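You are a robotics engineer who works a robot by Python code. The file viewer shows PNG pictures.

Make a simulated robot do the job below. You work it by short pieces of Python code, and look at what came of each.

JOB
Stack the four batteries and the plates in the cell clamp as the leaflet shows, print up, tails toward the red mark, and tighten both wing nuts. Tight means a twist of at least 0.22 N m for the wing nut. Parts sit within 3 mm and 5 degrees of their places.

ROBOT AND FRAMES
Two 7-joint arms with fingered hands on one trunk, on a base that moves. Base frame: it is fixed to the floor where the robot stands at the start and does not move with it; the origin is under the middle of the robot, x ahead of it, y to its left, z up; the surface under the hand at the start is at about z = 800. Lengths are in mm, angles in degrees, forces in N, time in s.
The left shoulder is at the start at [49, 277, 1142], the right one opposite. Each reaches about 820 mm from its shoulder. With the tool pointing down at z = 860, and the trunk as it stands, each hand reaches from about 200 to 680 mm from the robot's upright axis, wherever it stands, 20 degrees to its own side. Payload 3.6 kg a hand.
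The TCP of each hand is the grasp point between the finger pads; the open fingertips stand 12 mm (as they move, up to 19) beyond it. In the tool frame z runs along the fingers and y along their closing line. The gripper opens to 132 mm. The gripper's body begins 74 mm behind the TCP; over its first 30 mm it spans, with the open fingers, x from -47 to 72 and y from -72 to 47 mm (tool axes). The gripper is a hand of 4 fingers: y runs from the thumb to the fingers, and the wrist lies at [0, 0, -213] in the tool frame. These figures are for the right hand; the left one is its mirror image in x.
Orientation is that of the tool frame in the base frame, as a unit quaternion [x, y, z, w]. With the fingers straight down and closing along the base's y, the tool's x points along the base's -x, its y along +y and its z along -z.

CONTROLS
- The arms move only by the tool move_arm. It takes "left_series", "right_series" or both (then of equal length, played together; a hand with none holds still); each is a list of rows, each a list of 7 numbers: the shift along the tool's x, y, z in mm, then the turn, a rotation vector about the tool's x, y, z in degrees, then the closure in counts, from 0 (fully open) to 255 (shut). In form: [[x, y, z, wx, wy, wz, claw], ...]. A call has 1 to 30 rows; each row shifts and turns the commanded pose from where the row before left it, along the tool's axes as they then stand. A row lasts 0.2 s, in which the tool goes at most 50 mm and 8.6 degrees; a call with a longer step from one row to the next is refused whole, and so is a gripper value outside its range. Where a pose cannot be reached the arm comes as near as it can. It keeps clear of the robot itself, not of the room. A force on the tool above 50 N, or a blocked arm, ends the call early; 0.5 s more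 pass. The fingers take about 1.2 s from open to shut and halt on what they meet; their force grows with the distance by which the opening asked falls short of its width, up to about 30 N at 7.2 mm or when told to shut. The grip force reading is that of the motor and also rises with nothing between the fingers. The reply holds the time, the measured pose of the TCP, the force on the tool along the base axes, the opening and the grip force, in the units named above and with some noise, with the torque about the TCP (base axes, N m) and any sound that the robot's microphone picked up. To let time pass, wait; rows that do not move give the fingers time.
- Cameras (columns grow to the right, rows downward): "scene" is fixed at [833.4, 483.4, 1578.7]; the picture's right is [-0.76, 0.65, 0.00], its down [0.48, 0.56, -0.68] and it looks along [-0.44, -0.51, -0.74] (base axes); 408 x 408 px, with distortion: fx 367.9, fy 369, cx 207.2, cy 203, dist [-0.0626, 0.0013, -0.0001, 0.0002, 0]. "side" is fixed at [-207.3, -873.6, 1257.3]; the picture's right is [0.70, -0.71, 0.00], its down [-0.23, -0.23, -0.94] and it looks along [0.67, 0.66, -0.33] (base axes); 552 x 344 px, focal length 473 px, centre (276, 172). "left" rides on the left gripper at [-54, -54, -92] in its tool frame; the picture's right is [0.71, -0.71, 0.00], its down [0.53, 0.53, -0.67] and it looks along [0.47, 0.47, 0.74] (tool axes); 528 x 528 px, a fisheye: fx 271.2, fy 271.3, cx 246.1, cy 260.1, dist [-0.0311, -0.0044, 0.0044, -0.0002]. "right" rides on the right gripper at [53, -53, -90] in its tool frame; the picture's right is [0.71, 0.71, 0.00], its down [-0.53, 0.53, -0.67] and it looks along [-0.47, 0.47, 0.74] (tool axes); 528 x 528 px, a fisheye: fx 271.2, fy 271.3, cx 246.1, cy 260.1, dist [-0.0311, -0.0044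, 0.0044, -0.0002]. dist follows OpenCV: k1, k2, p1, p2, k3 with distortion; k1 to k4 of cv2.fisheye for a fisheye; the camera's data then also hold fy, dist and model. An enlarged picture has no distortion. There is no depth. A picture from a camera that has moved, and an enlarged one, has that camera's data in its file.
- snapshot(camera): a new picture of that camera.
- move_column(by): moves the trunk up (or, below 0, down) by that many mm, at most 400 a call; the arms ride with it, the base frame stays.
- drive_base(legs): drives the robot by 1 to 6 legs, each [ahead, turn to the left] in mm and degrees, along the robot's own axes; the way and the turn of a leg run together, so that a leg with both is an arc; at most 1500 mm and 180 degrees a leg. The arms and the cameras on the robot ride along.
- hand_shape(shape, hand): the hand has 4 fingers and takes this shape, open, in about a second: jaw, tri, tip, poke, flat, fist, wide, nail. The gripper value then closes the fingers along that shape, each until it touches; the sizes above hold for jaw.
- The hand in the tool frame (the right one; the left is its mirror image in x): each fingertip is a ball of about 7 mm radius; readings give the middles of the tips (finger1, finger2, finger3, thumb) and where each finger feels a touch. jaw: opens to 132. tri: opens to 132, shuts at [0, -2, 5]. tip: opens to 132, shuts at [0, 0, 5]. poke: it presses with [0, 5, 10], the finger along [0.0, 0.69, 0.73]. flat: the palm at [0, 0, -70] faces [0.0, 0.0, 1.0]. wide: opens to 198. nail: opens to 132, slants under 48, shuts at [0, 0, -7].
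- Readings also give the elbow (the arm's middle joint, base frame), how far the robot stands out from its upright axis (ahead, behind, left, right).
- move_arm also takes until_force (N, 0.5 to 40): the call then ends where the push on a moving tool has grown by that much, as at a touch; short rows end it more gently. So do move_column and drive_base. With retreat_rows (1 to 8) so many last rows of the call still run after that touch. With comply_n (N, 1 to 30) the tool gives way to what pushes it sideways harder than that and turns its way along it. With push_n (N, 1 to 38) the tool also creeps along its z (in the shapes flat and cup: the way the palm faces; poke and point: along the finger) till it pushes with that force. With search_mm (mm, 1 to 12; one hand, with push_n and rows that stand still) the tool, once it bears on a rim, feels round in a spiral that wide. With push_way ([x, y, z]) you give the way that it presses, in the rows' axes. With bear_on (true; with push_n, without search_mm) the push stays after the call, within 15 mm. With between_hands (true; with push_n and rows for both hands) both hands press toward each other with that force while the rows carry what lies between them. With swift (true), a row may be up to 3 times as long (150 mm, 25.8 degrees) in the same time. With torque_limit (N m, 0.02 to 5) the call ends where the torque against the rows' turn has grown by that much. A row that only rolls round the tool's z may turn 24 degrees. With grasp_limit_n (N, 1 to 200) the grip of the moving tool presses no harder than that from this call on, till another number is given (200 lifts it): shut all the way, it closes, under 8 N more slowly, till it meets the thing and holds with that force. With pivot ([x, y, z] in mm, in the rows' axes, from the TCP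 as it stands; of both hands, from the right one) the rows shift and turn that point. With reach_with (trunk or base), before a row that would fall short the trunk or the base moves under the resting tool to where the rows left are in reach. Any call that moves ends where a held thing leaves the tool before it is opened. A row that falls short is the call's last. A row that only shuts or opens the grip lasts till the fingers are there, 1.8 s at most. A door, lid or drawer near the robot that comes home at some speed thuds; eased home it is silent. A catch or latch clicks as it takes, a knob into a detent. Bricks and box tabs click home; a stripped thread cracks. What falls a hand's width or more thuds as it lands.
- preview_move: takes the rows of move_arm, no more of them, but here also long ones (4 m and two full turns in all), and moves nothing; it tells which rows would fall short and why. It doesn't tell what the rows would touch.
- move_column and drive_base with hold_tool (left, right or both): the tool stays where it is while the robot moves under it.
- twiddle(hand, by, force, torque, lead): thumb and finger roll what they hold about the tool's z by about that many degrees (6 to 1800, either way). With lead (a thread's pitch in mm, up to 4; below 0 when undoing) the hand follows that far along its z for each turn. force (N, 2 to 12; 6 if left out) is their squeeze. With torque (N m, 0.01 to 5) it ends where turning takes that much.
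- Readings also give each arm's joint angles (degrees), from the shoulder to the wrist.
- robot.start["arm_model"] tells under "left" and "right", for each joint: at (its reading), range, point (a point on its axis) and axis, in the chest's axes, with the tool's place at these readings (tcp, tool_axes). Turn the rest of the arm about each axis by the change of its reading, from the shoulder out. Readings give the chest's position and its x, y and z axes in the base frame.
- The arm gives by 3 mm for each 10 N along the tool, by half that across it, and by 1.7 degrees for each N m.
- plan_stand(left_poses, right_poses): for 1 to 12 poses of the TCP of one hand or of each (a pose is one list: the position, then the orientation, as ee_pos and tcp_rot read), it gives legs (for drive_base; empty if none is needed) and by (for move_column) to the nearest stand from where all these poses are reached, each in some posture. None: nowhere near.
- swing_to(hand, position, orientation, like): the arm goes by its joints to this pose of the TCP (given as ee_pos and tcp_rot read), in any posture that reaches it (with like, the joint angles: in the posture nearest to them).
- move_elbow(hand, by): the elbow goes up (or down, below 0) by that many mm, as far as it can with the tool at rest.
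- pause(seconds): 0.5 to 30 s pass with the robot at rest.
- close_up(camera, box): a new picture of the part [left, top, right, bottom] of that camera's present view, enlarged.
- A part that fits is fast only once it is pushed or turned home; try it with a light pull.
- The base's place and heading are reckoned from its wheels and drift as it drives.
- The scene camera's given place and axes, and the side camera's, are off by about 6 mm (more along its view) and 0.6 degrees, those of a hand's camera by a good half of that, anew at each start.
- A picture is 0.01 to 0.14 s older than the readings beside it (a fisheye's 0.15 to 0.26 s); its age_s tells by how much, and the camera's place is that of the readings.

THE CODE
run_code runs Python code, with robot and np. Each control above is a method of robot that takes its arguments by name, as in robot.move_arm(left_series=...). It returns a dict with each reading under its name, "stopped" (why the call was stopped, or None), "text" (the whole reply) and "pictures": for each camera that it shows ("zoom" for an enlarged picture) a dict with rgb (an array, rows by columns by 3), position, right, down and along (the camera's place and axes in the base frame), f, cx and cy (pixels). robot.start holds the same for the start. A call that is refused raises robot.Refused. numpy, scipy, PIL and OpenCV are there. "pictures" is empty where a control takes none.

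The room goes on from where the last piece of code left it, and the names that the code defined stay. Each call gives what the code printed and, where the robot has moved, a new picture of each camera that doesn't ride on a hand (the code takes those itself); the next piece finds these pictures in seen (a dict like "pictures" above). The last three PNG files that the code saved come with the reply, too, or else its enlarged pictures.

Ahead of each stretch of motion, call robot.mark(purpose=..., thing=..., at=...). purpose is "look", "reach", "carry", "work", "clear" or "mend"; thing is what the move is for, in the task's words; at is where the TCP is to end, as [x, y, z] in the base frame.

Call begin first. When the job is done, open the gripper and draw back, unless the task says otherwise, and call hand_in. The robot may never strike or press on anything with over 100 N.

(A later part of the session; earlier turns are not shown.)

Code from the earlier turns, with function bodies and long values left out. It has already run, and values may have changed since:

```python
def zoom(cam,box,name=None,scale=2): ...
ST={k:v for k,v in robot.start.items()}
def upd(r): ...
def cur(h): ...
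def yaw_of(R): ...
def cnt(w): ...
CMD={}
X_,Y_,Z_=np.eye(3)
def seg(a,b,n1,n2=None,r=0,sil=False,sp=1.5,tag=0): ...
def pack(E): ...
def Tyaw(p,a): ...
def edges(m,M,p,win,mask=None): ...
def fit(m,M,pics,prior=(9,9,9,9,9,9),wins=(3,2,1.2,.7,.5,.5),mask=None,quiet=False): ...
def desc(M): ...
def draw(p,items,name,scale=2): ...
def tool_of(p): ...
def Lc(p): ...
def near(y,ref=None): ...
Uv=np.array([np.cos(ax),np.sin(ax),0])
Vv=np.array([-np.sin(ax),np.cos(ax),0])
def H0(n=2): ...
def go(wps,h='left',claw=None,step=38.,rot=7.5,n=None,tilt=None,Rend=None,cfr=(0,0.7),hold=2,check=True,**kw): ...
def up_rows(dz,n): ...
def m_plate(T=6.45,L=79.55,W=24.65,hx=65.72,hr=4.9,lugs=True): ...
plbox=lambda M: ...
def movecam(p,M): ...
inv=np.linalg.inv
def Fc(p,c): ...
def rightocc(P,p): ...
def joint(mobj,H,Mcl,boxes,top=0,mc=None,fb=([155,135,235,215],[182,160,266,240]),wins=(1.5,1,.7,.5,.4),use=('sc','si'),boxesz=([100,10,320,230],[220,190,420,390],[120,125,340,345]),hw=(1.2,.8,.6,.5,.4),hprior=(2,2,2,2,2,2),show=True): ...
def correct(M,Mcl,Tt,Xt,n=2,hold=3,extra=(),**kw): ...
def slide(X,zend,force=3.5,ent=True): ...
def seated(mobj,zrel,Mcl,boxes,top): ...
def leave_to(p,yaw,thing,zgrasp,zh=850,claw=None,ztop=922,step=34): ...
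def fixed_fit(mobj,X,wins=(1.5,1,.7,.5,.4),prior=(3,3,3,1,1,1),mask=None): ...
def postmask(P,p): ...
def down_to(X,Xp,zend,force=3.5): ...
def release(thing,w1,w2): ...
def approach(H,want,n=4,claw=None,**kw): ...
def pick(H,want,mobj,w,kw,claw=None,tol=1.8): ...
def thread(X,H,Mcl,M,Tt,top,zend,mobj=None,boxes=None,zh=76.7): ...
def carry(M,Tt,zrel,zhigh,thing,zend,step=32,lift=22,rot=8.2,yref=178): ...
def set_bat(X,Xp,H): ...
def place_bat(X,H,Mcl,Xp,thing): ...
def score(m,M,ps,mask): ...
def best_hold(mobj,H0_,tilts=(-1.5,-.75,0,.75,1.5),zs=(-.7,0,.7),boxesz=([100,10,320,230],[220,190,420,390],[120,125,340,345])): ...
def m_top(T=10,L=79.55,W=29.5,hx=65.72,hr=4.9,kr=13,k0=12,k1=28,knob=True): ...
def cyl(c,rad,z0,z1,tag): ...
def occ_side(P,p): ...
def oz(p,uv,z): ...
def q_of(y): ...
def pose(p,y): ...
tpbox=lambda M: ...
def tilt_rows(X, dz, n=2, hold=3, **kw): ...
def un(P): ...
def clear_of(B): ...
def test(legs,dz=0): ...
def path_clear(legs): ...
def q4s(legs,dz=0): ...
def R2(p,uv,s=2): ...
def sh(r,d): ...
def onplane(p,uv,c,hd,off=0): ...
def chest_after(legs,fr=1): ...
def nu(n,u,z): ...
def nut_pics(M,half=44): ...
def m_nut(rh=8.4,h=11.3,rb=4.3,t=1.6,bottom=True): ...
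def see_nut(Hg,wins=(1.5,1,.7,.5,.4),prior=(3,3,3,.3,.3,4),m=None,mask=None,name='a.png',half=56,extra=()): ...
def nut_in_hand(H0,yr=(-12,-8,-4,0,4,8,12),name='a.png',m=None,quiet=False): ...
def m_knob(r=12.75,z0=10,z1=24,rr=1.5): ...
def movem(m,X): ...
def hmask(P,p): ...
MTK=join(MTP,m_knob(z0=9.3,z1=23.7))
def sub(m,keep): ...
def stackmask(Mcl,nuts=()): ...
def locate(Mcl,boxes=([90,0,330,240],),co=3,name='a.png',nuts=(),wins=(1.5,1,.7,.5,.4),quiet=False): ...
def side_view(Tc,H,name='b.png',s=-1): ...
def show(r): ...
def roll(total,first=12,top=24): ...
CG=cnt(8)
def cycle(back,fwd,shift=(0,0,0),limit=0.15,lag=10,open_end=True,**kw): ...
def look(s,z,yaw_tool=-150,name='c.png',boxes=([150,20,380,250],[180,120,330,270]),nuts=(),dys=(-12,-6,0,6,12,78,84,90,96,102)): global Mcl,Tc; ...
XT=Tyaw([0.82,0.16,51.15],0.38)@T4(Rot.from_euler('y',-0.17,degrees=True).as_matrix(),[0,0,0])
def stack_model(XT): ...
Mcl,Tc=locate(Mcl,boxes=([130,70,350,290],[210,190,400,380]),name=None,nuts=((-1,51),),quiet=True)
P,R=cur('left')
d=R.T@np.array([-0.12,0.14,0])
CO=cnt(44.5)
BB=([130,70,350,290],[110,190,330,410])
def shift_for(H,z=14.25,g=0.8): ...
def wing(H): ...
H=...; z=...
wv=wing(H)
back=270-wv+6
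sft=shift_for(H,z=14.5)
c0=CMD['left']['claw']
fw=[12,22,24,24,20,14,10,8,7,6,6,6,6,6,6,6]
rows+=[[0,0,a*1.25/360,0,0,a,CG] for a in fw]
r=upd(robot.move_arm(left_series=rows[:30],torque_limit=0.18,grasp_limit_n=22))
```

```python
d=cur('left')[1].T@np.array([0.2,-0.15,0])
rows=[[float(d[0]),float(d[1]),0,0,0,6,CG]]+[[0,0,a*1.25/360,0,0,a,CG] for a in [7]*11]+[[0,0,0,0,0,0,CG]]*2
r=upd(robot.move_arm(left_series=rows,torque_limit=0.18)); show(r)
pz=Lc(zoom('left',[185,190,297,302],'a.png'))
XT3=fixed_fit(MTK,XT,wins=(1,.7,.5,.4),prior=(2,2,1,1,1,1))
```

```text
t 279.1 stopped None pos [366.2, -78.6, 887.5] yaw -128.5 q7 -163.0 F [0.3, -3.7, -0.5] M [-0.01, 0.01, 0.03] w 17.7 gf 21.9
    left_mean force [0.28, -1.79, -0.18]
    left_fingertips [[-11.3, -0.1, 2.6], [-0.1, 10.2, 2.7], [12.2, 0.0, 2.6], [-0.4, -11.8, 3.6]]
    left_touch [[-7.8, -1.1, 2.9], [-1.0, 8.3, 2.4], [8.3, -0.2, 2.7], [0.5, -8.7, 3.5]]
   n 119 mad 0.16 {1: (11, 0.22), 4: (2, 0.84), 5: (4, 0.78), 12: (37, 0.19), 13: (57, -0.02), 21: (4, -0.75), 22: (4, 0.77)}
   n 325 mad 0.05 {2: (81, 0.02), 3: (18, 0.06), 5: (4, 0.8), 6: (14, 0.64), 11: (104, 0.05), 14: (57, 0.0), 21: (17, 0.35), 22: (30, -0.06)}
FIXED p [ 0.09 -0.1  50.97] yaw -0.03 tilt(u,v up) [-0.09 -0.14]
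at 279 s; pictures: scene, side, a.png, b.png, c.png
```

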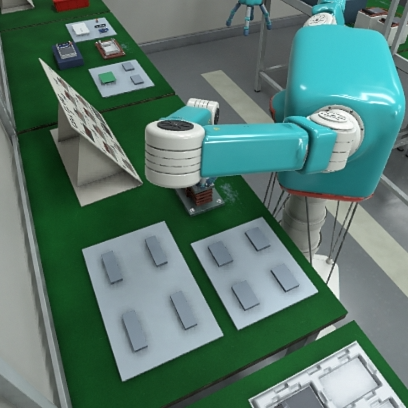

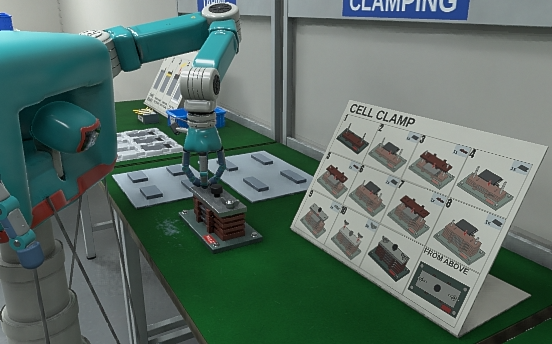

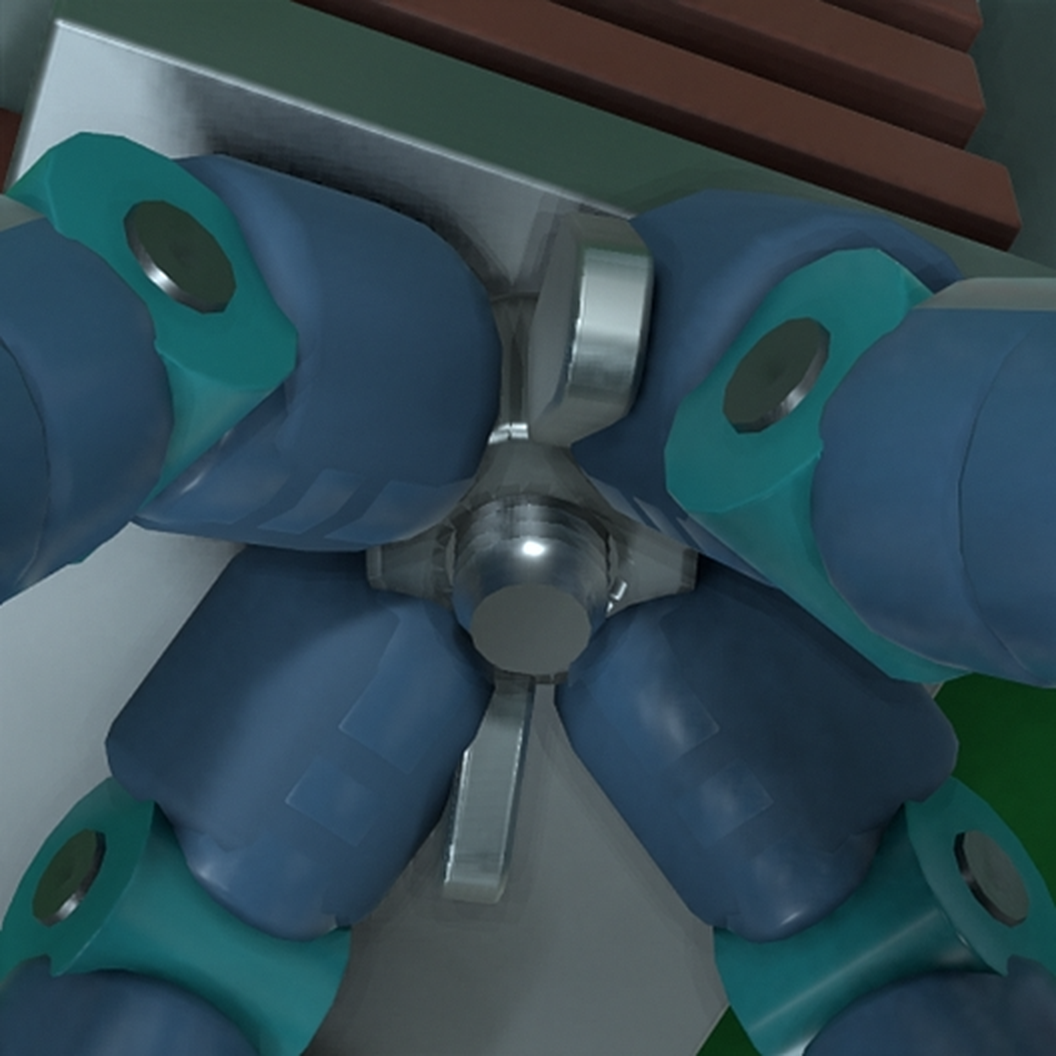

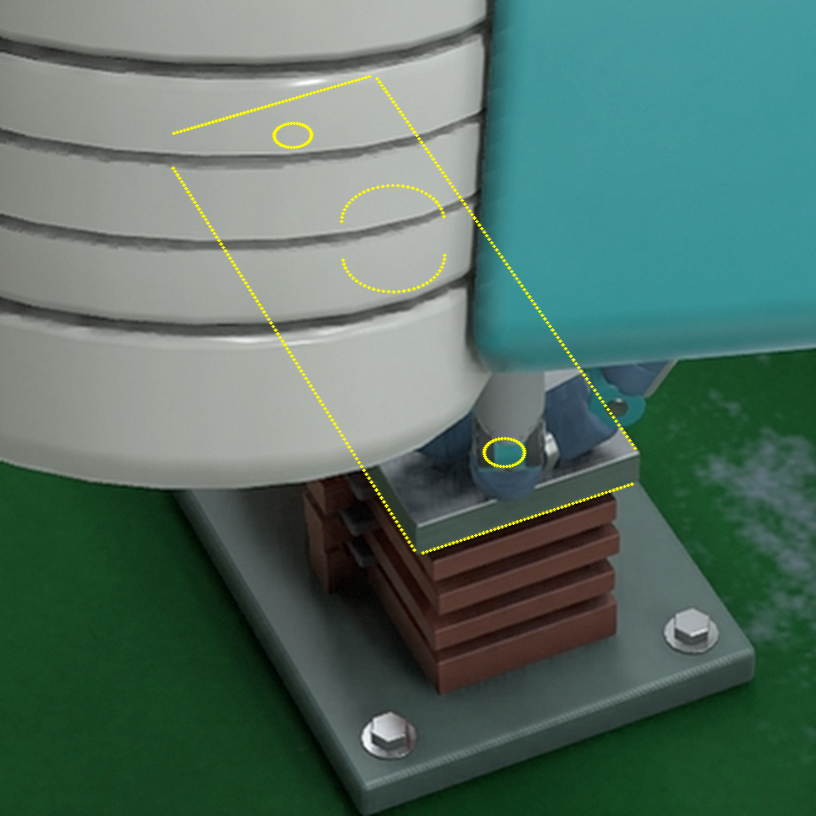

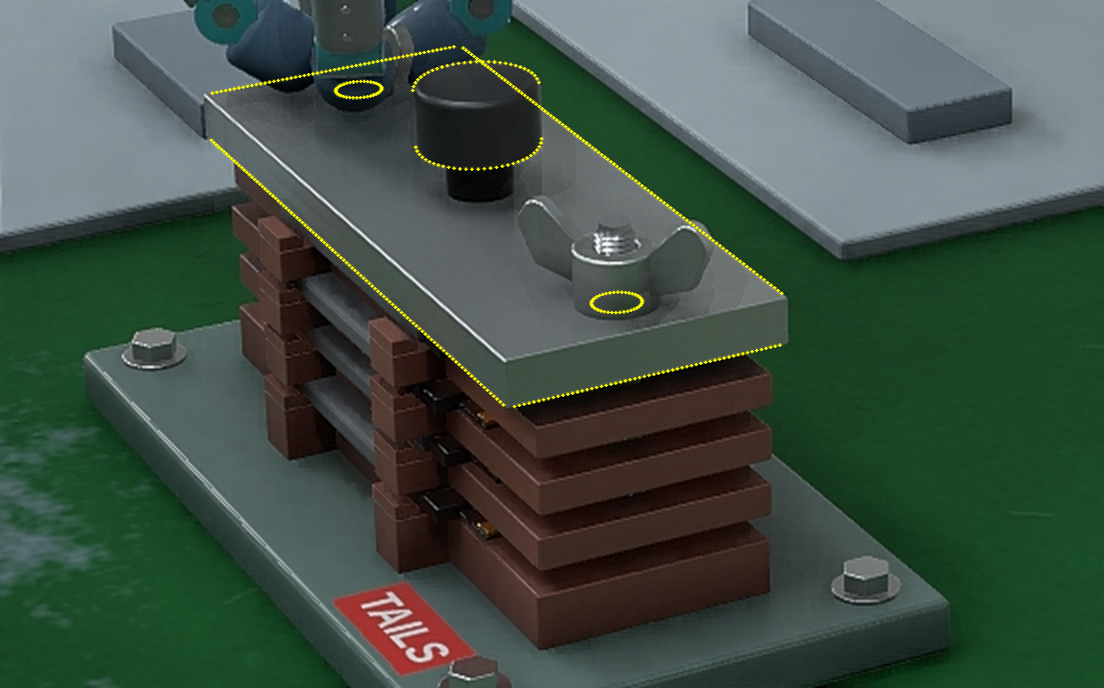

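```python
r=upd(robot.move_arm(left_series=[[0,0,0,0,0,0,CO]])); CMD['left']['claw']=CO; show(r)
XT=Tyaw([0.15,-0.1,51.0],0); MS=stack_model(XT)
H=look(1,51.3,yaw_tool=-135,boxes=BB,nuts=((-1,51),),dys=(-15,-8,8,15,75,82,98,105))
wv=wing(H); sft=shift_for(H,z=14.5); print(wv,sft,Tc[2,3]-sft[2])
```

```text
t 281.3 stopped None pos [365.4, -78.1, 889.2] yaw -128.5 q7 -163.1 F [-0.3, -0.2, 0.2] M [0.02, -0.01, -0.01] w 45.1 gf 0.0
    left_mean force [0.43, -0.93, -1.34]
    left_fingertips [[-29.4, -0.1, 5.4], [0.8, 28.7, 4.5], [29.2, 0.1, 4.4], [-0.3, -29.2, 6.4]]
clamp p [ 347.49 -143.2   823.96] yaw 75.21 tilt(u,v up) [ 0.02 -0.35]
tool in clamp [66.85 -0.77 66.57] axis [-0.07 -0.52] yaw -113.6
score 85 nut in tool p [-0.06  0.7  15.2 ] yaw -122.90 tilt(u,v up) [0.12 0.35] 
nut in clamp p [66.25 -0.29 51.37] yaw 9.30 tilt(u,v up) [0.03 0.15]
12.098366647701326 (np.float64(-0.1289464436025628), np.float64(-0.08298755800596158), np.float64(0.696667311231181)) 65.86942988448561
at 281 s; pictures: scene, side, c.png
```

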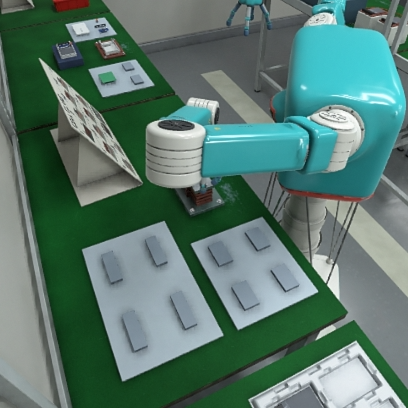

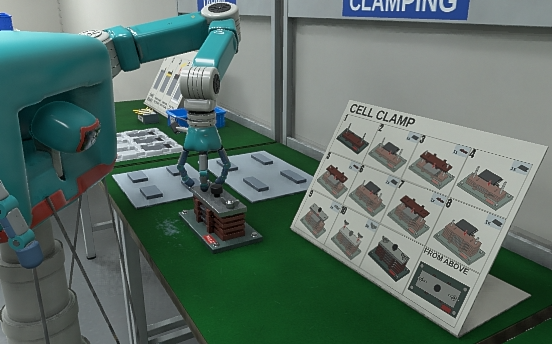

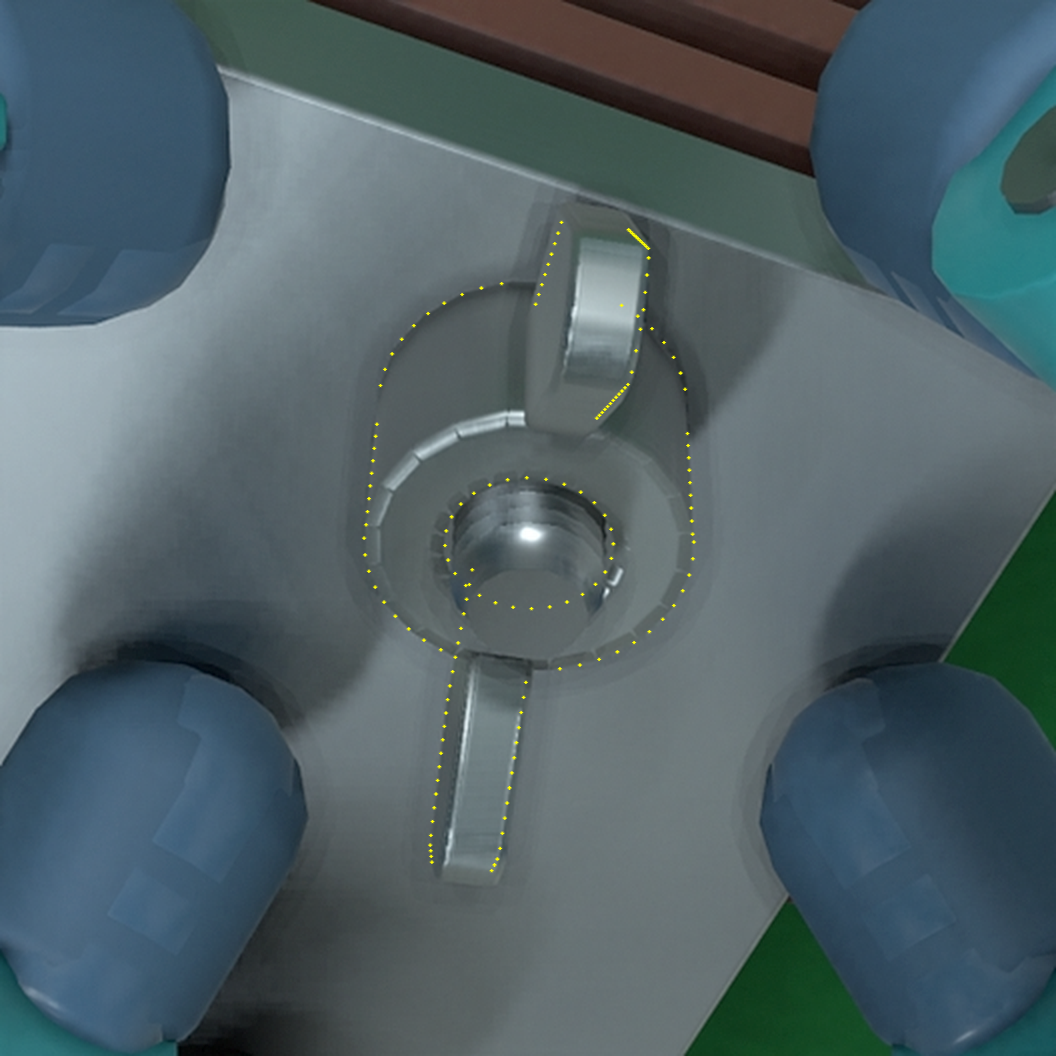

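```python
back=270-wv-7; c0=CMD['left']['claw']
rows=[[-0.1,-0.1,0.8,0,0,-8,c0]]+[[0,0,0,0,0,a,c0] for a in roll(-(back-8),first=16)]+[[0,0,0,0,0,0,CG]]
fw=[6]+[7]*(29-len(rows))
rows+=[[0,0,a*1.25/360,0,0,a,CG] for a in fw]; print(len(rows),sum(fw))
r=upd(robot.move_arm(left_series=rows,torque_limit=0.2,grasp_limit_n=22)); CMD['left']['claw']=CG; show(r)
pz=Lc(zoom('left',[185,190,297,302],'c.png'))
```

```text
30 118
t 288.8 stopped None pos [365.7, -80.4, 885.9] yaw 4.8 q7 -29.8 F [2.5, -1.6, -0.8] M [-0.02, 0.01, 0.35] w 18.4 gf 22.2
    left_fingertips [[-12.0, -0.1, 3.1], [-0.4, 11.6, 3.4], [11.1, -0.4, 4.0], [0.1, -11.1, 2.8]]
    left_touch [[-8.4, -0.2, 2.8], [-0.5, 8.0, 2.8], [7.7, 0.1, 2.5], [0.7, -8.8, 3.4]]
at 289 s; pictures: scene, side, c.png
```

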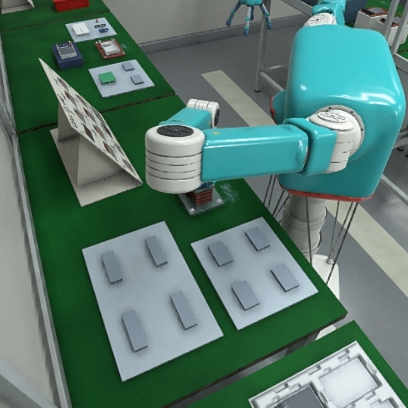

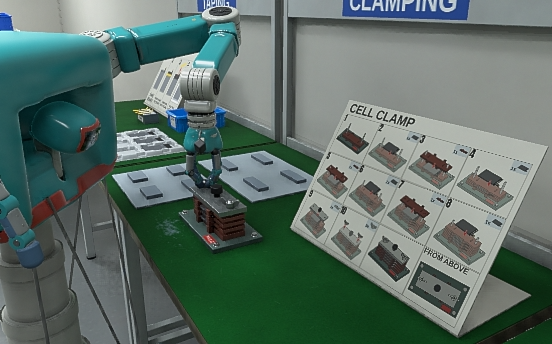

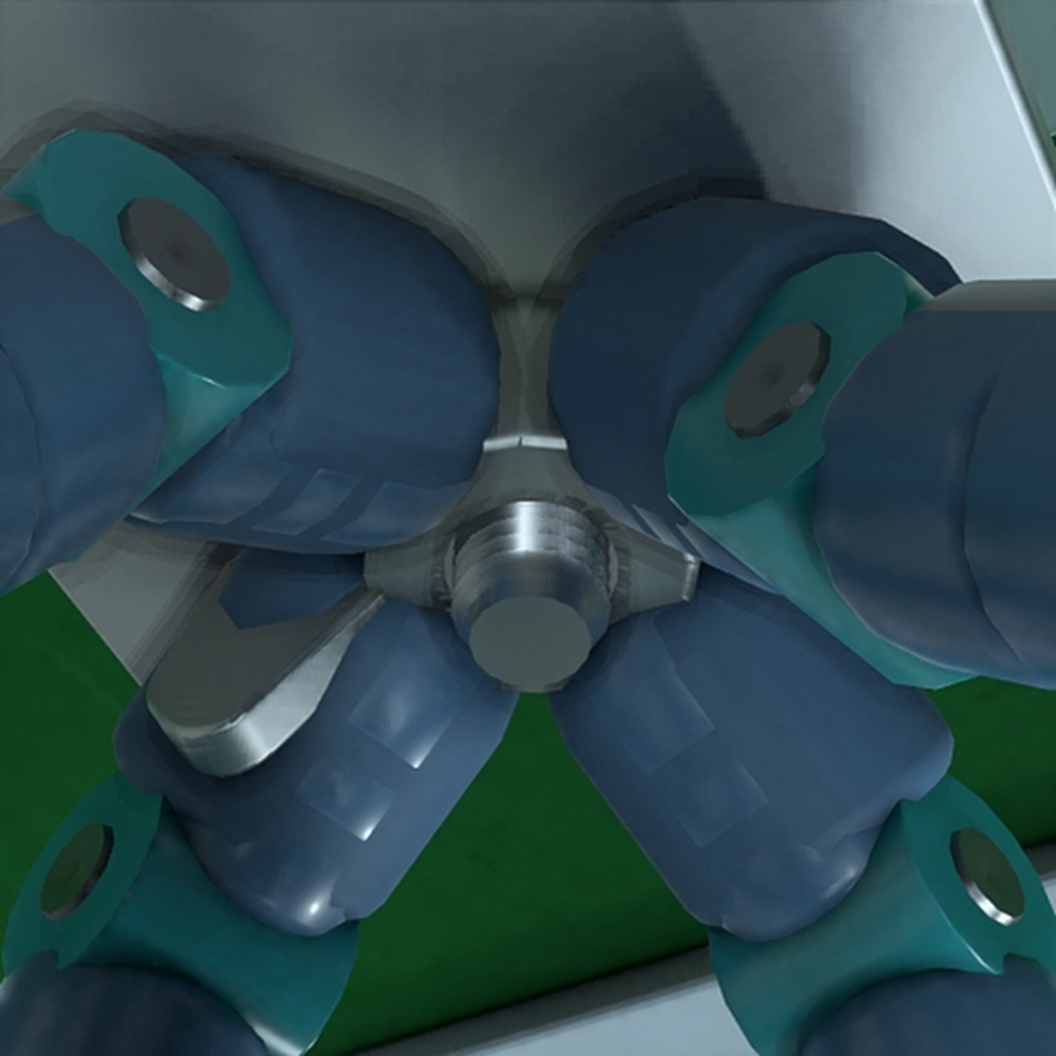

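```python
r=upd(robot.pause(seconds=0.5)); show(r); print(r['text'])
```

```text
t 289.3 stopped None pos [365.7, -80.4, 885.9] yaw 4.8 q7 -29.7 F [2.7, -1.3, 0.3] M [-0.03, 0.01, 0.32] w 18.4 gf 21.4
    left_mean force [2.45, -1.22, 0.01]
    left_fingertips [[-12.0, -0.1, 3.1], [-0.4, 11.6, 3.4], [11.1, -0.4, 4.0], [0.1, -11.1, 2.8]]
    left_touch [[-7.8, 0.1, 3.0], [-1.4, 8.3, 3.0], [8.5, -0.1, 3.2], [0.4, -8.5, 2.9]]
time_s: 289.3
left_ee_pos: [365.7, -80.4, 885.9]
left_tcp_rot: [0.677, 0.736, 0.0, 0.001]
left_force: [2.7, -1.3, 0.3]
left_mean force: [2.45, -1.22, 0.01]
left_moment: [-0.03, 0.01, 0.32]
left_grip_width: 18.4
left_gripper_force: 21.4
left_shape: jaw
left_fingertips: [[-12.0, -0.1, 3.1], [-0.4, 11.6, 3.4], [11.1, -0.4, 4.0], [0.1, -11.1, 2.8]]
left_touch: [[-7.8, 0.1, 3.0], [-1.4, 8.3, 3.0], [8.5, -0.1, 3.2], [0.4, -8.5, 2.9]]
left_joint angles: [93.4, 58.4, -93.5, 133.6, -92.1, 70.4, -29.7]
left_elbow: [572.1, 101.2, 1197.9]
right_ee_pos: [-163.1, -449.4, 1067.7]
right_tcp_rot: [0.443, 0.896, 0.002, -0.002]
right_force: [0.6, -0.1, -0.5]
right_mean force: [-0.32, -0.31, -0.53]
right_moment: [0.04, 0.01, 0.01]
right_grip_width: 131.8
right_gripper_force: 0.0
right_shape: jaw
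right_fingertips: [[71.9, 0.3, 5.2], [0.0, 72.5, 4.8], [-72.2, 0.3, 5.0], [0.7, -73.1, 5.8]]
right_joint angles: [66.4, 119.9, -51.1, 121.9, 118.1, -92.0, -65.5]
right_elbow: [-405.5, -295.3, 1258.4]
trunk travel left (down, up): [-400.0, 276.0]
robot x, y, heading: [30.9, 67.3, -52.3]
stands out: [378.0, 261.0, 520.0, 639.0]
chest position: [37.4, 59.5, 1122.5]
chest axes: [[0.6112, -0.7905, -0.0395], [0.7911, 0.6116, -0.0002], [0.0243, -0.0311, 0.9992]]
at 289 s; pictures: scene, side
```

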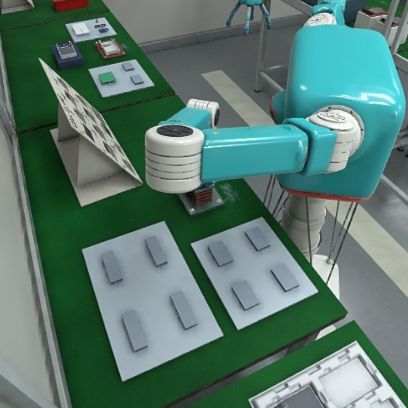

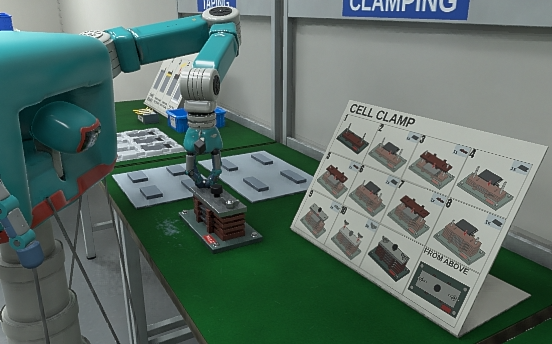

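```python
P,R=cur('left'); robot.mark(purpose='clear',thing='second wing nut',at=[float(P[0]),float(P[1]),920])
r=upd(robot.move_arm(left_series=[[0,0,0,0,0,0,cnt(43)]])); CMD['left']['claw']=cnt(43); show(r)
H=look(1,51.0,yaw_tool=-157,boxes=([130,70,350,290],[110,190,330,410]),nuts=((-1,51),),dys=(-8,-4,0,4,8,82,86,90,94,98),name='a.png')
XB=Tc@H
P,R=cur('left'); y0=near(yaw_of(R),4.8); CMD['left']['yaw']=y0
pA=P[:2]+(-65.72+0.5-Tc[0,3])*Uv[:2]+(-0.3-Tc[1,3])*Vv[:2]; z0=P[2]-Tc[2,3]; print(pA,z0)
robot.mark(purpose='reach',thing='first wing nut',at=[float(pA[0]),float(pA[1]),float(z0+65.8)])
e=-Uv
w=[((P[0],P[1],P[2]+17),y0),(np.r_[(P+e*14)[:2],z0+99],y0+12),(np.r_[(P+e*66)[:2],z0+104],y0+32),(np.r_[pA-e[:2]*12,z0+98],55),(np.r_[pA,z0+82],61.3)]
go(w,tilt=0,step=26,rot=8,claw=cnt(38),hold=3,cfr=(0.35,0.6))
H=look(-1,51.3,yaw_tool=-142,boxes=([130,20,380,270],[110,190,330,410]),nuts=((1,51),),dys=(-6,0,6,84,90,96))
```

```text
t 290.8 stopped None pos [364.8, -77.5, 887.7] yaw 4.3 q7 -30.1 F [0.6, -0.6, 0.0] M [0.02, 0.0, 0.0] w 43.4 gf 0.2
    left_mean force [1.06, -0.84, -1.21]
    left_fingertips [[-28.0, 0.6, 5.2], [0.2, 29.2, 5.6], [26.8, 0.4, 4.6], [0.0, -29.1, 5.2]]
clamp p [ 349.81 -145.7   823.71] yaw 74.95 tilt(u,v up) [-0.32 -0.62]
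tool in clamp [66.67  1.47 65.03] axis [-0.45 -0.5 ] yaw 19.3
score 70 nut in tool p [-1.15  1.01 13.91] yaw 100.67 tilt(u,v up) [-0.4   0.56] 
nut in clamp p [66.03  0.26 51.1 ] yaw -81.33 tilt(u,v up) [-0.03 -0.04]
[ 332.86 -205.48] 822.6724809379789
t 296.0 stopped None | left [ 333.9 -206.2  905.1] yaw 61.40 tilt [-0.39 -0.14] F [0.4, -0.1, 0.4] M [0.02, -0.03, 0.02] w 37.0 gf 0.0
  q [99.2, 38.7, -91.9, 106.6, -82.0, 71.3, 18.9] tips [[-25.5, 0.0, 4.3], [0.9, 24.8, 4.4], [25.7, -0.2, 6.6], [-0.7, -24.8, 4.4]] chest [36.4, 59.4, 1124.6] base [30.9, 67.3, -52.3]
  >> left_mean force: [-0.32, -0.23, 0.23]
  >> right_mean force: [-0.01, -0.21, 0.21]
clamp p [ 350.01 -143.02  824.18] yaw 75.05 tilt(u,v up) [ 0.2  -0.26]
tool in clamp [-65.34  -1.46  82.34] axis [ 0.37 -0.5 ] yaw 76.4
score 52 nut in tool p [ 0.66 -0.76 31.25] yaw -138.12 tilt(u,v up) [ 0.05 -0.66] 
nut in clamp p [-66.13  -0.37  51.11] yaw -145.50 tilt(u,v up) [-0.03  0.05]
at 299 s; pictures: scene, side, a.png, c.png
```

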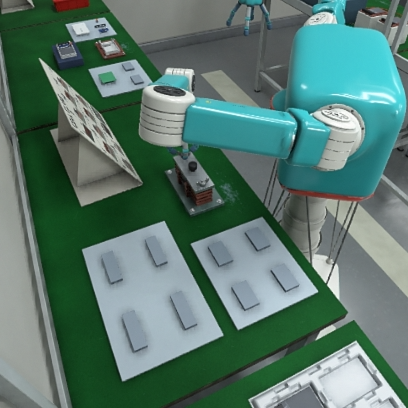

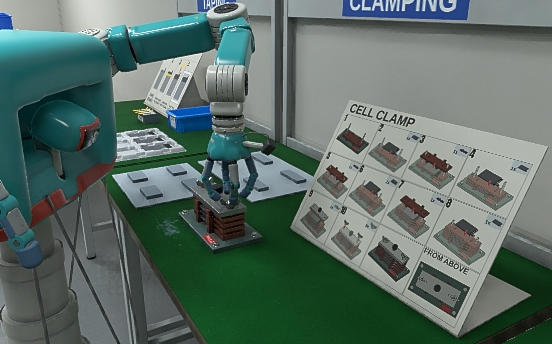

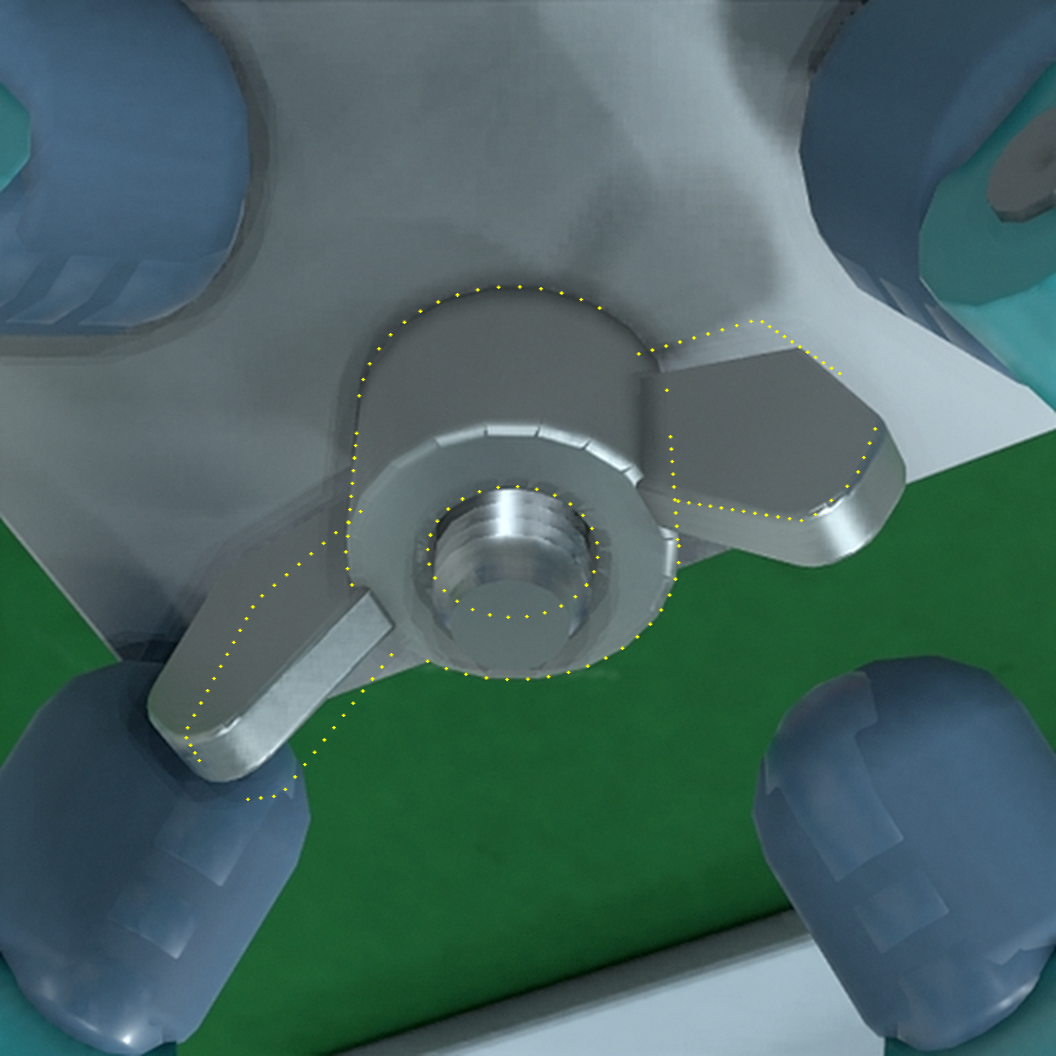

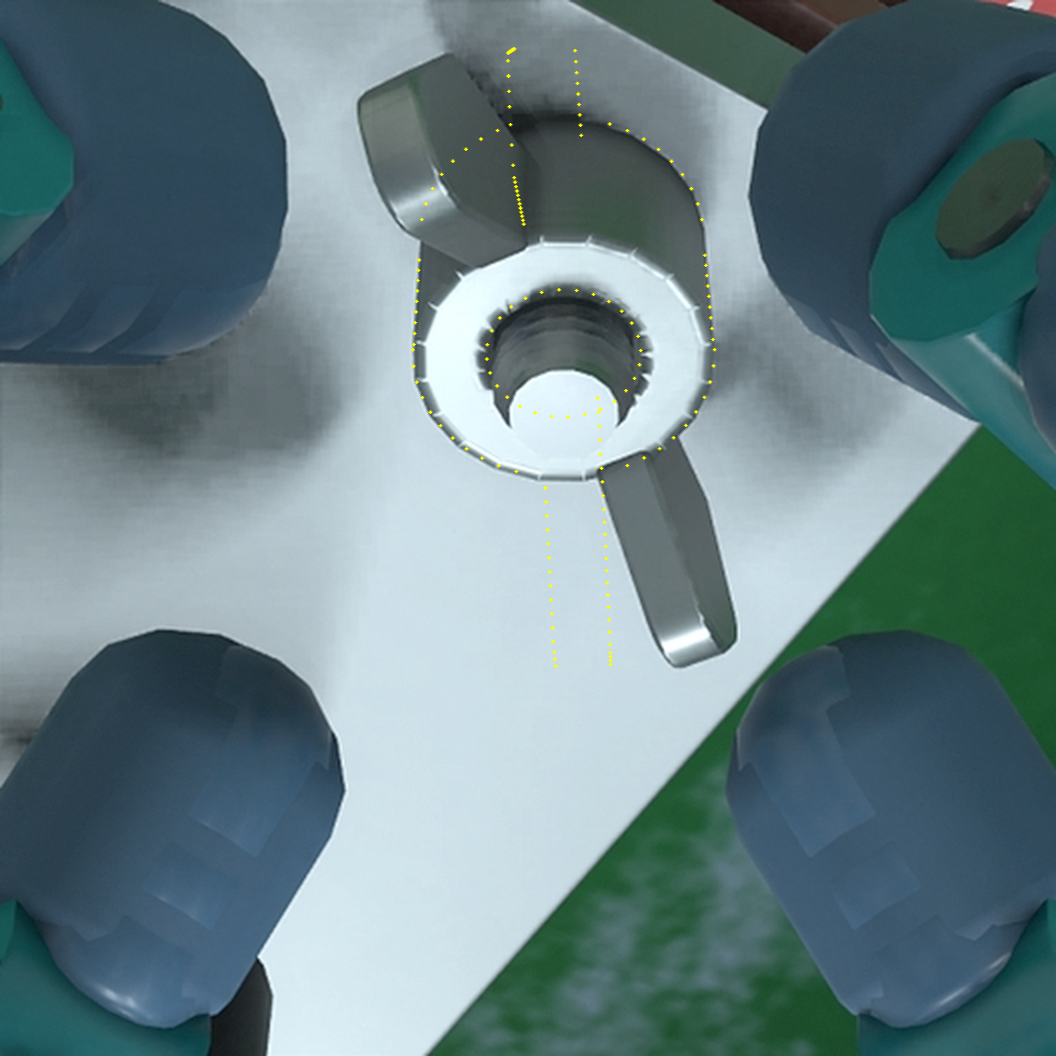

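```python
def m_nut2(rh=8.4,h=11.75,rb=4.3,t=1.7):
    E=[]
    for a in np.arange(48)*2*np.pi/48:
        e=np.array([np.cos(a),np.sin(a),0]); tt=np.array([-np.sin(a),np.cos(a),0])
        if abs(e[1])>0.3: E.append((rh*e+h*Z_,tt,Z_,e,0,True,1)); E.append((rh*e,tt,-Z_,e,0,True,3))
    for s in (1,-1): E+=seg((0,0,1),(0,0,h-1),X_,-X_,s*rh,False,sp=1,tag=4)
    O=[(8.6,2.9),(16.6,5.9),(20.4,13.8),(20.0,16.2),(18.6,18.3),(16.2,19.1),(8.6,12.0)]
    for s in (1,-1):
        for (a,b) in zip(O[:-1],O[1:]):
            d=np.array(b)-a; n=np.array([s*d[1],0,-d[0]])/np.linalg.norm(d)
            for y in (1,-1): E+=seg((s*a[0],y*t,a[1]),(s*b[0],y*t,b[1]),y*Y_,n,0,False,sp=.7,tag=5 if s>0 else 6)
    return pack(E)
MN2=m_nut2()
def scan_yaw(p,M0,rng=np.arange(-90,90,2.),m=None):
    m=m or MN2; best=[]
    for y in rng:
        M=M0@Tyaw([0,0,0],y); ok,q,n,sc,uv=edges(m,M,p,.6); e=np.abs(((q-uv)*n).sum(1)/sc); k=ok&(m['tag']>=5)
        best.append(np.exp(-(e[k]/.3)**2).sum())
    y=rng[int(np.argmax(best))]; return fit(m,M0@Tyaw([0,0,0],y),[p],wins=(.6,.4),prior=(.5,.5,.5,.2,.2,4),quiet=True),max(best)
pz=Lc(zoom('left',[185,170,297,282])); Tt=tool_of(pz)
M,sc_=scan_yaw(pz,Tt@H); H=inv(Tt)@M; print(sc_,desc(H),'in clamp',desc(Tc@H)); draw(pz,[(MN2,M,(255,255,0))],'a.png')
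ps=Fc(zoom('side',[185,165,255,215]),'si')
XA=Tc@H
draw(ps,[(MN2,Tyaw([-65.72,0,51],37.9),(255,0,255)),(MN2,Tyaw([65.72,0,51],-72),(255,255,0))],'b.png')
pz2=Lc(zoom('left',[120,300,220,400],'c.png'))
```

```text
73.98100422965564 p [ 0.68 -0.64 31.1 ] yaw -162.12 tilt(u,v up) [-0.23 -0.54] in clamp p [-66.    -0.38  51.26] yaw -121.50 tilt(u,v up) [-0.   -0.03]
at 299 s; pictures: a.png, b.png, c.png
```

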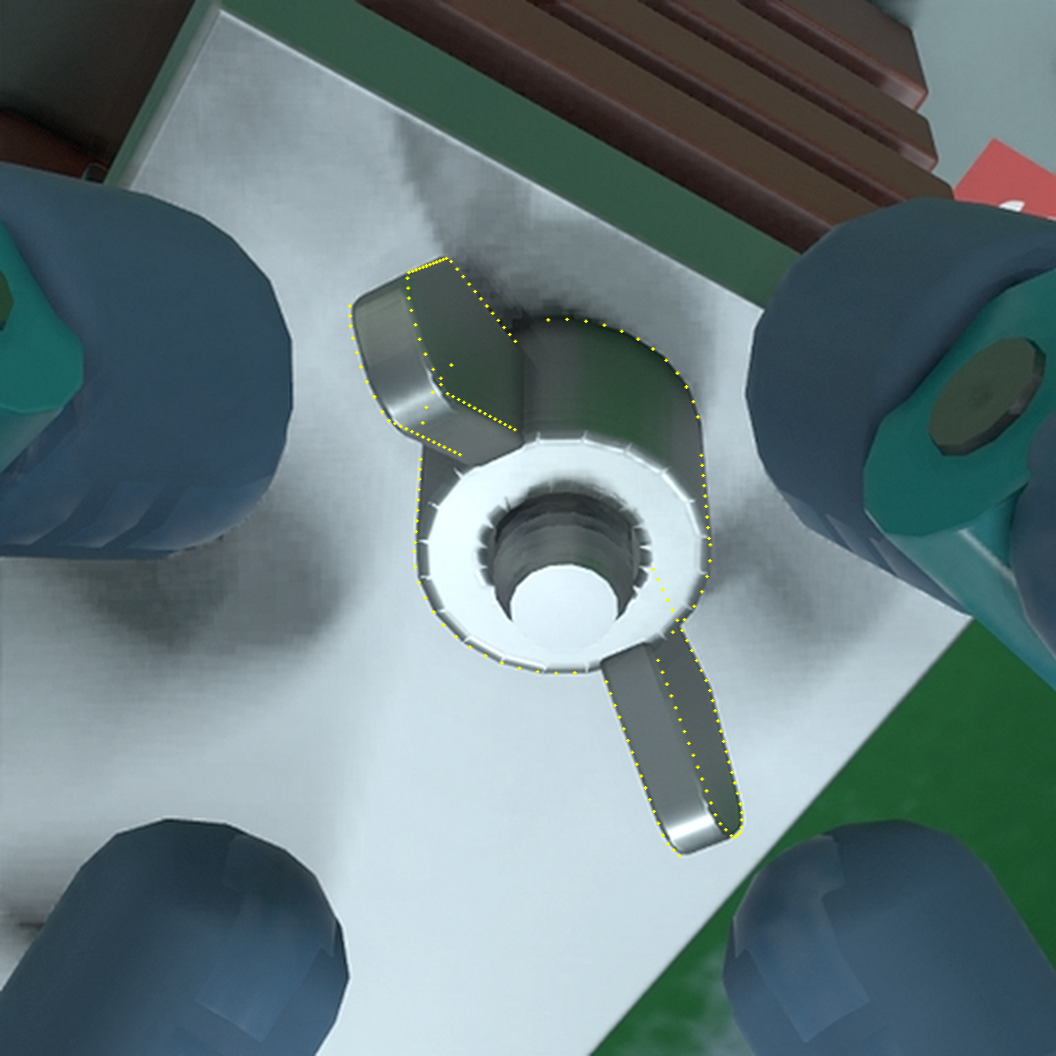

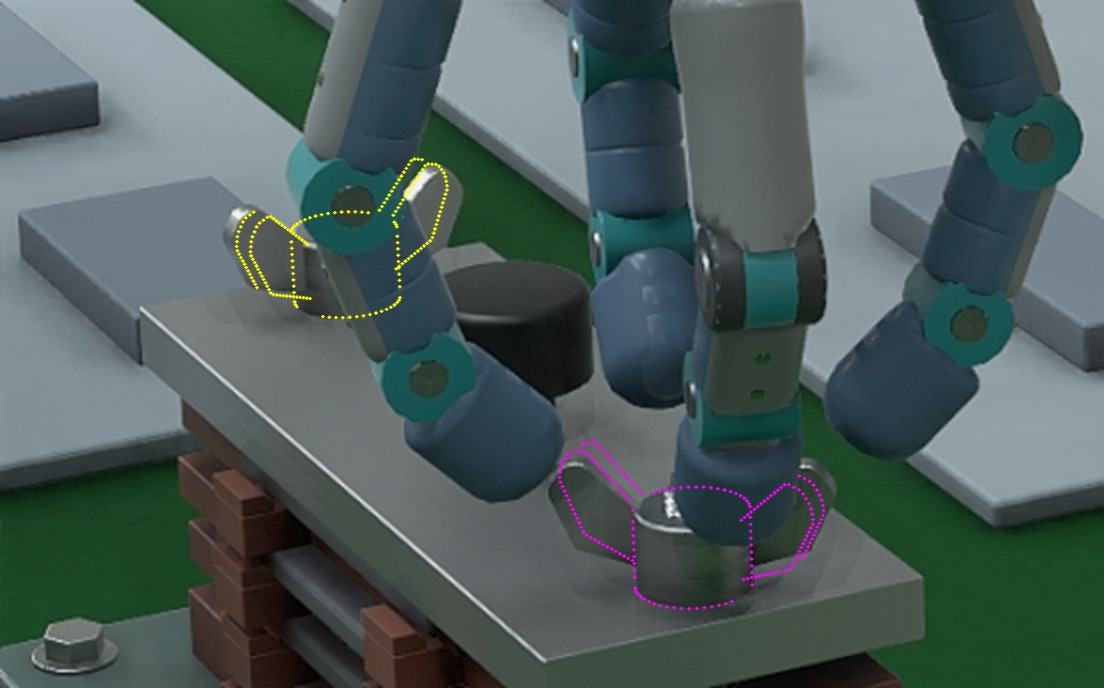

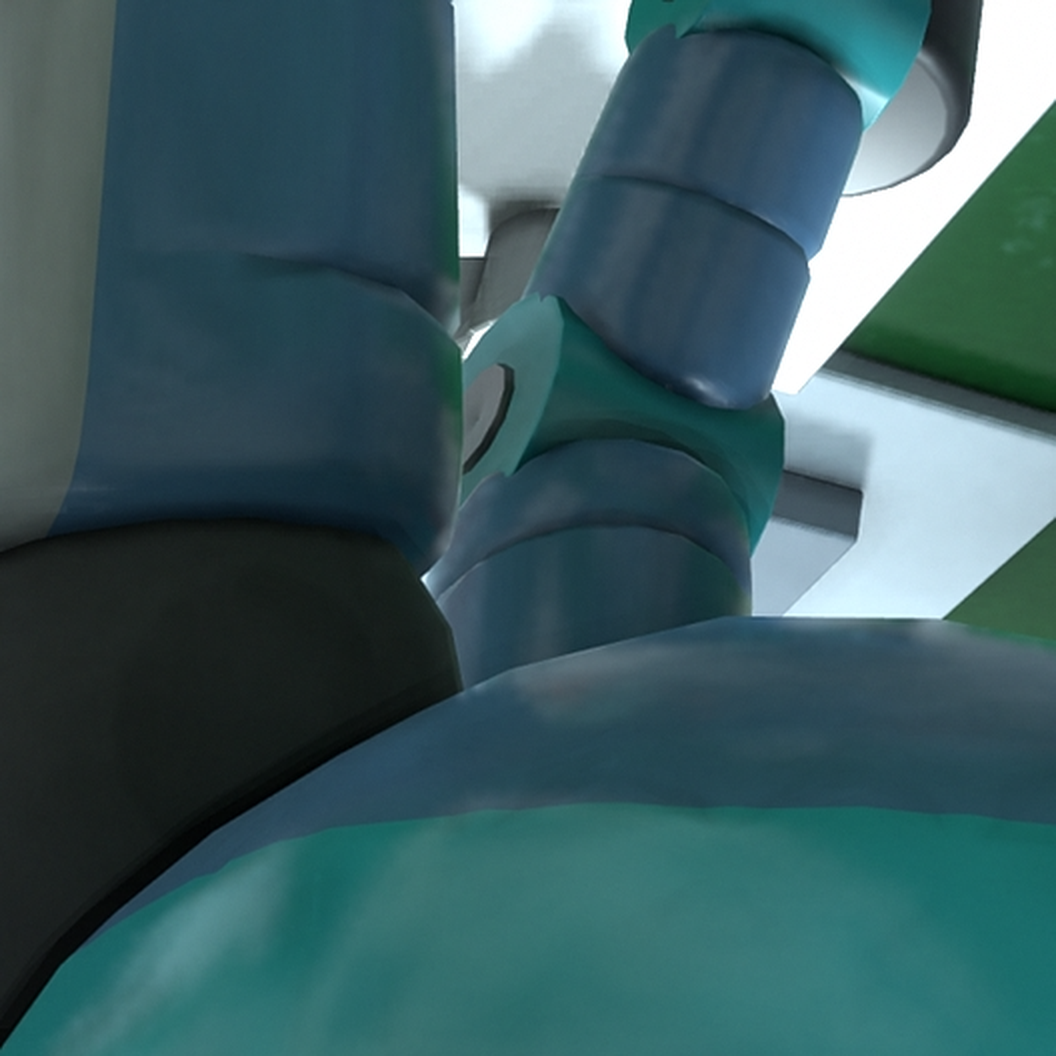

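```python
psB=Fc(zoom('side',[190,168,230,200]),'si')
MB_,sc_=scan_yaw(psB,Tyaw([65.72,0,51],-90),rng=np.arange(-30,30,1.)); print('B',sc_,desc(MB_)); draw(psB,[(MN2,MB_,(255,255,0))],'b.png')
wv=wing(H); print('wv',wv)
P,R=cur('left'); robot.mark(purpose='work',thing='first wing nut',at=[float(P[0]),float(P[1]),float(P[2]-16.6)])
d=H[:3,3]-[0.1,0.8,14.5]; ro=-(-7-wv); c0=CMD['left']['claw']; print(d,ro)
rows=[[float(d[0]*.85),float(d[1]*.85),2.0,0,0,ro*.4,c0],[0,0,3.0,0,0,ro*.4,c0],[0,0,5.0,0,0,ro*.2,c0],[0,0,4.4,0,0,0,c0],[0,0,float(d[2]-14.4),0,0,0,c0]]+[[0,0,0,0,0,0,c0]]*2
r=upd(robot.move_arm(left_series=rows,until_force=3)); show(r)
MN=MN2
H=look(-1,51.2,yaw_tool=-142,boxes=([130,20,380,270],[110,190,330,410]),nuts=((1,51),),dys=(-4,0,4))
```

```text
B 62.93406227299652 p [65.61 -0.1  50.91] yaw -86.02 tilt(u,v up) [0.06 0.  ]
wv -27.120074036350843
[ 0.58 -1.44 16.6 ] -20.120074036350843
t 300.7 stopped None pos [332.4, -207.7, 887.7] yaw 81.2 q7 39.1 F [0.4, 0.2, 0.3] M [-0.01, 0.05, 0.02] w 37.0 gf 0.0
    left_mean force [0.13, 0.38, -0.24]
    left_fingertips [[-25.5, 0.0, 4.3], [0.9, 24.8, 4.4], [25.7, -0.2, 6.6], [-0.7, -24.8, 4.4]]
clamp p [ 349.8  -144.63  823.65] yaw 75.05 tilt(u,v up) [-0.05 -0.06]
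tool in clamp [-67.43  -0.43  65.5 ] axis [ 0.05 -0.32] yaw 96.2
score 131 nut in tool p [ 0.11  1.64 14.46] yaw -142.43 tilt(u,v up) [-0.37 -0.  ] 
nut in clamp p [-65.83  -0.06  51.04] yaw -121.34 tilt(u,v up) [ 0.13 -0.2 ]
at 301 s; pictures: scene, side, b.png, c.png
```

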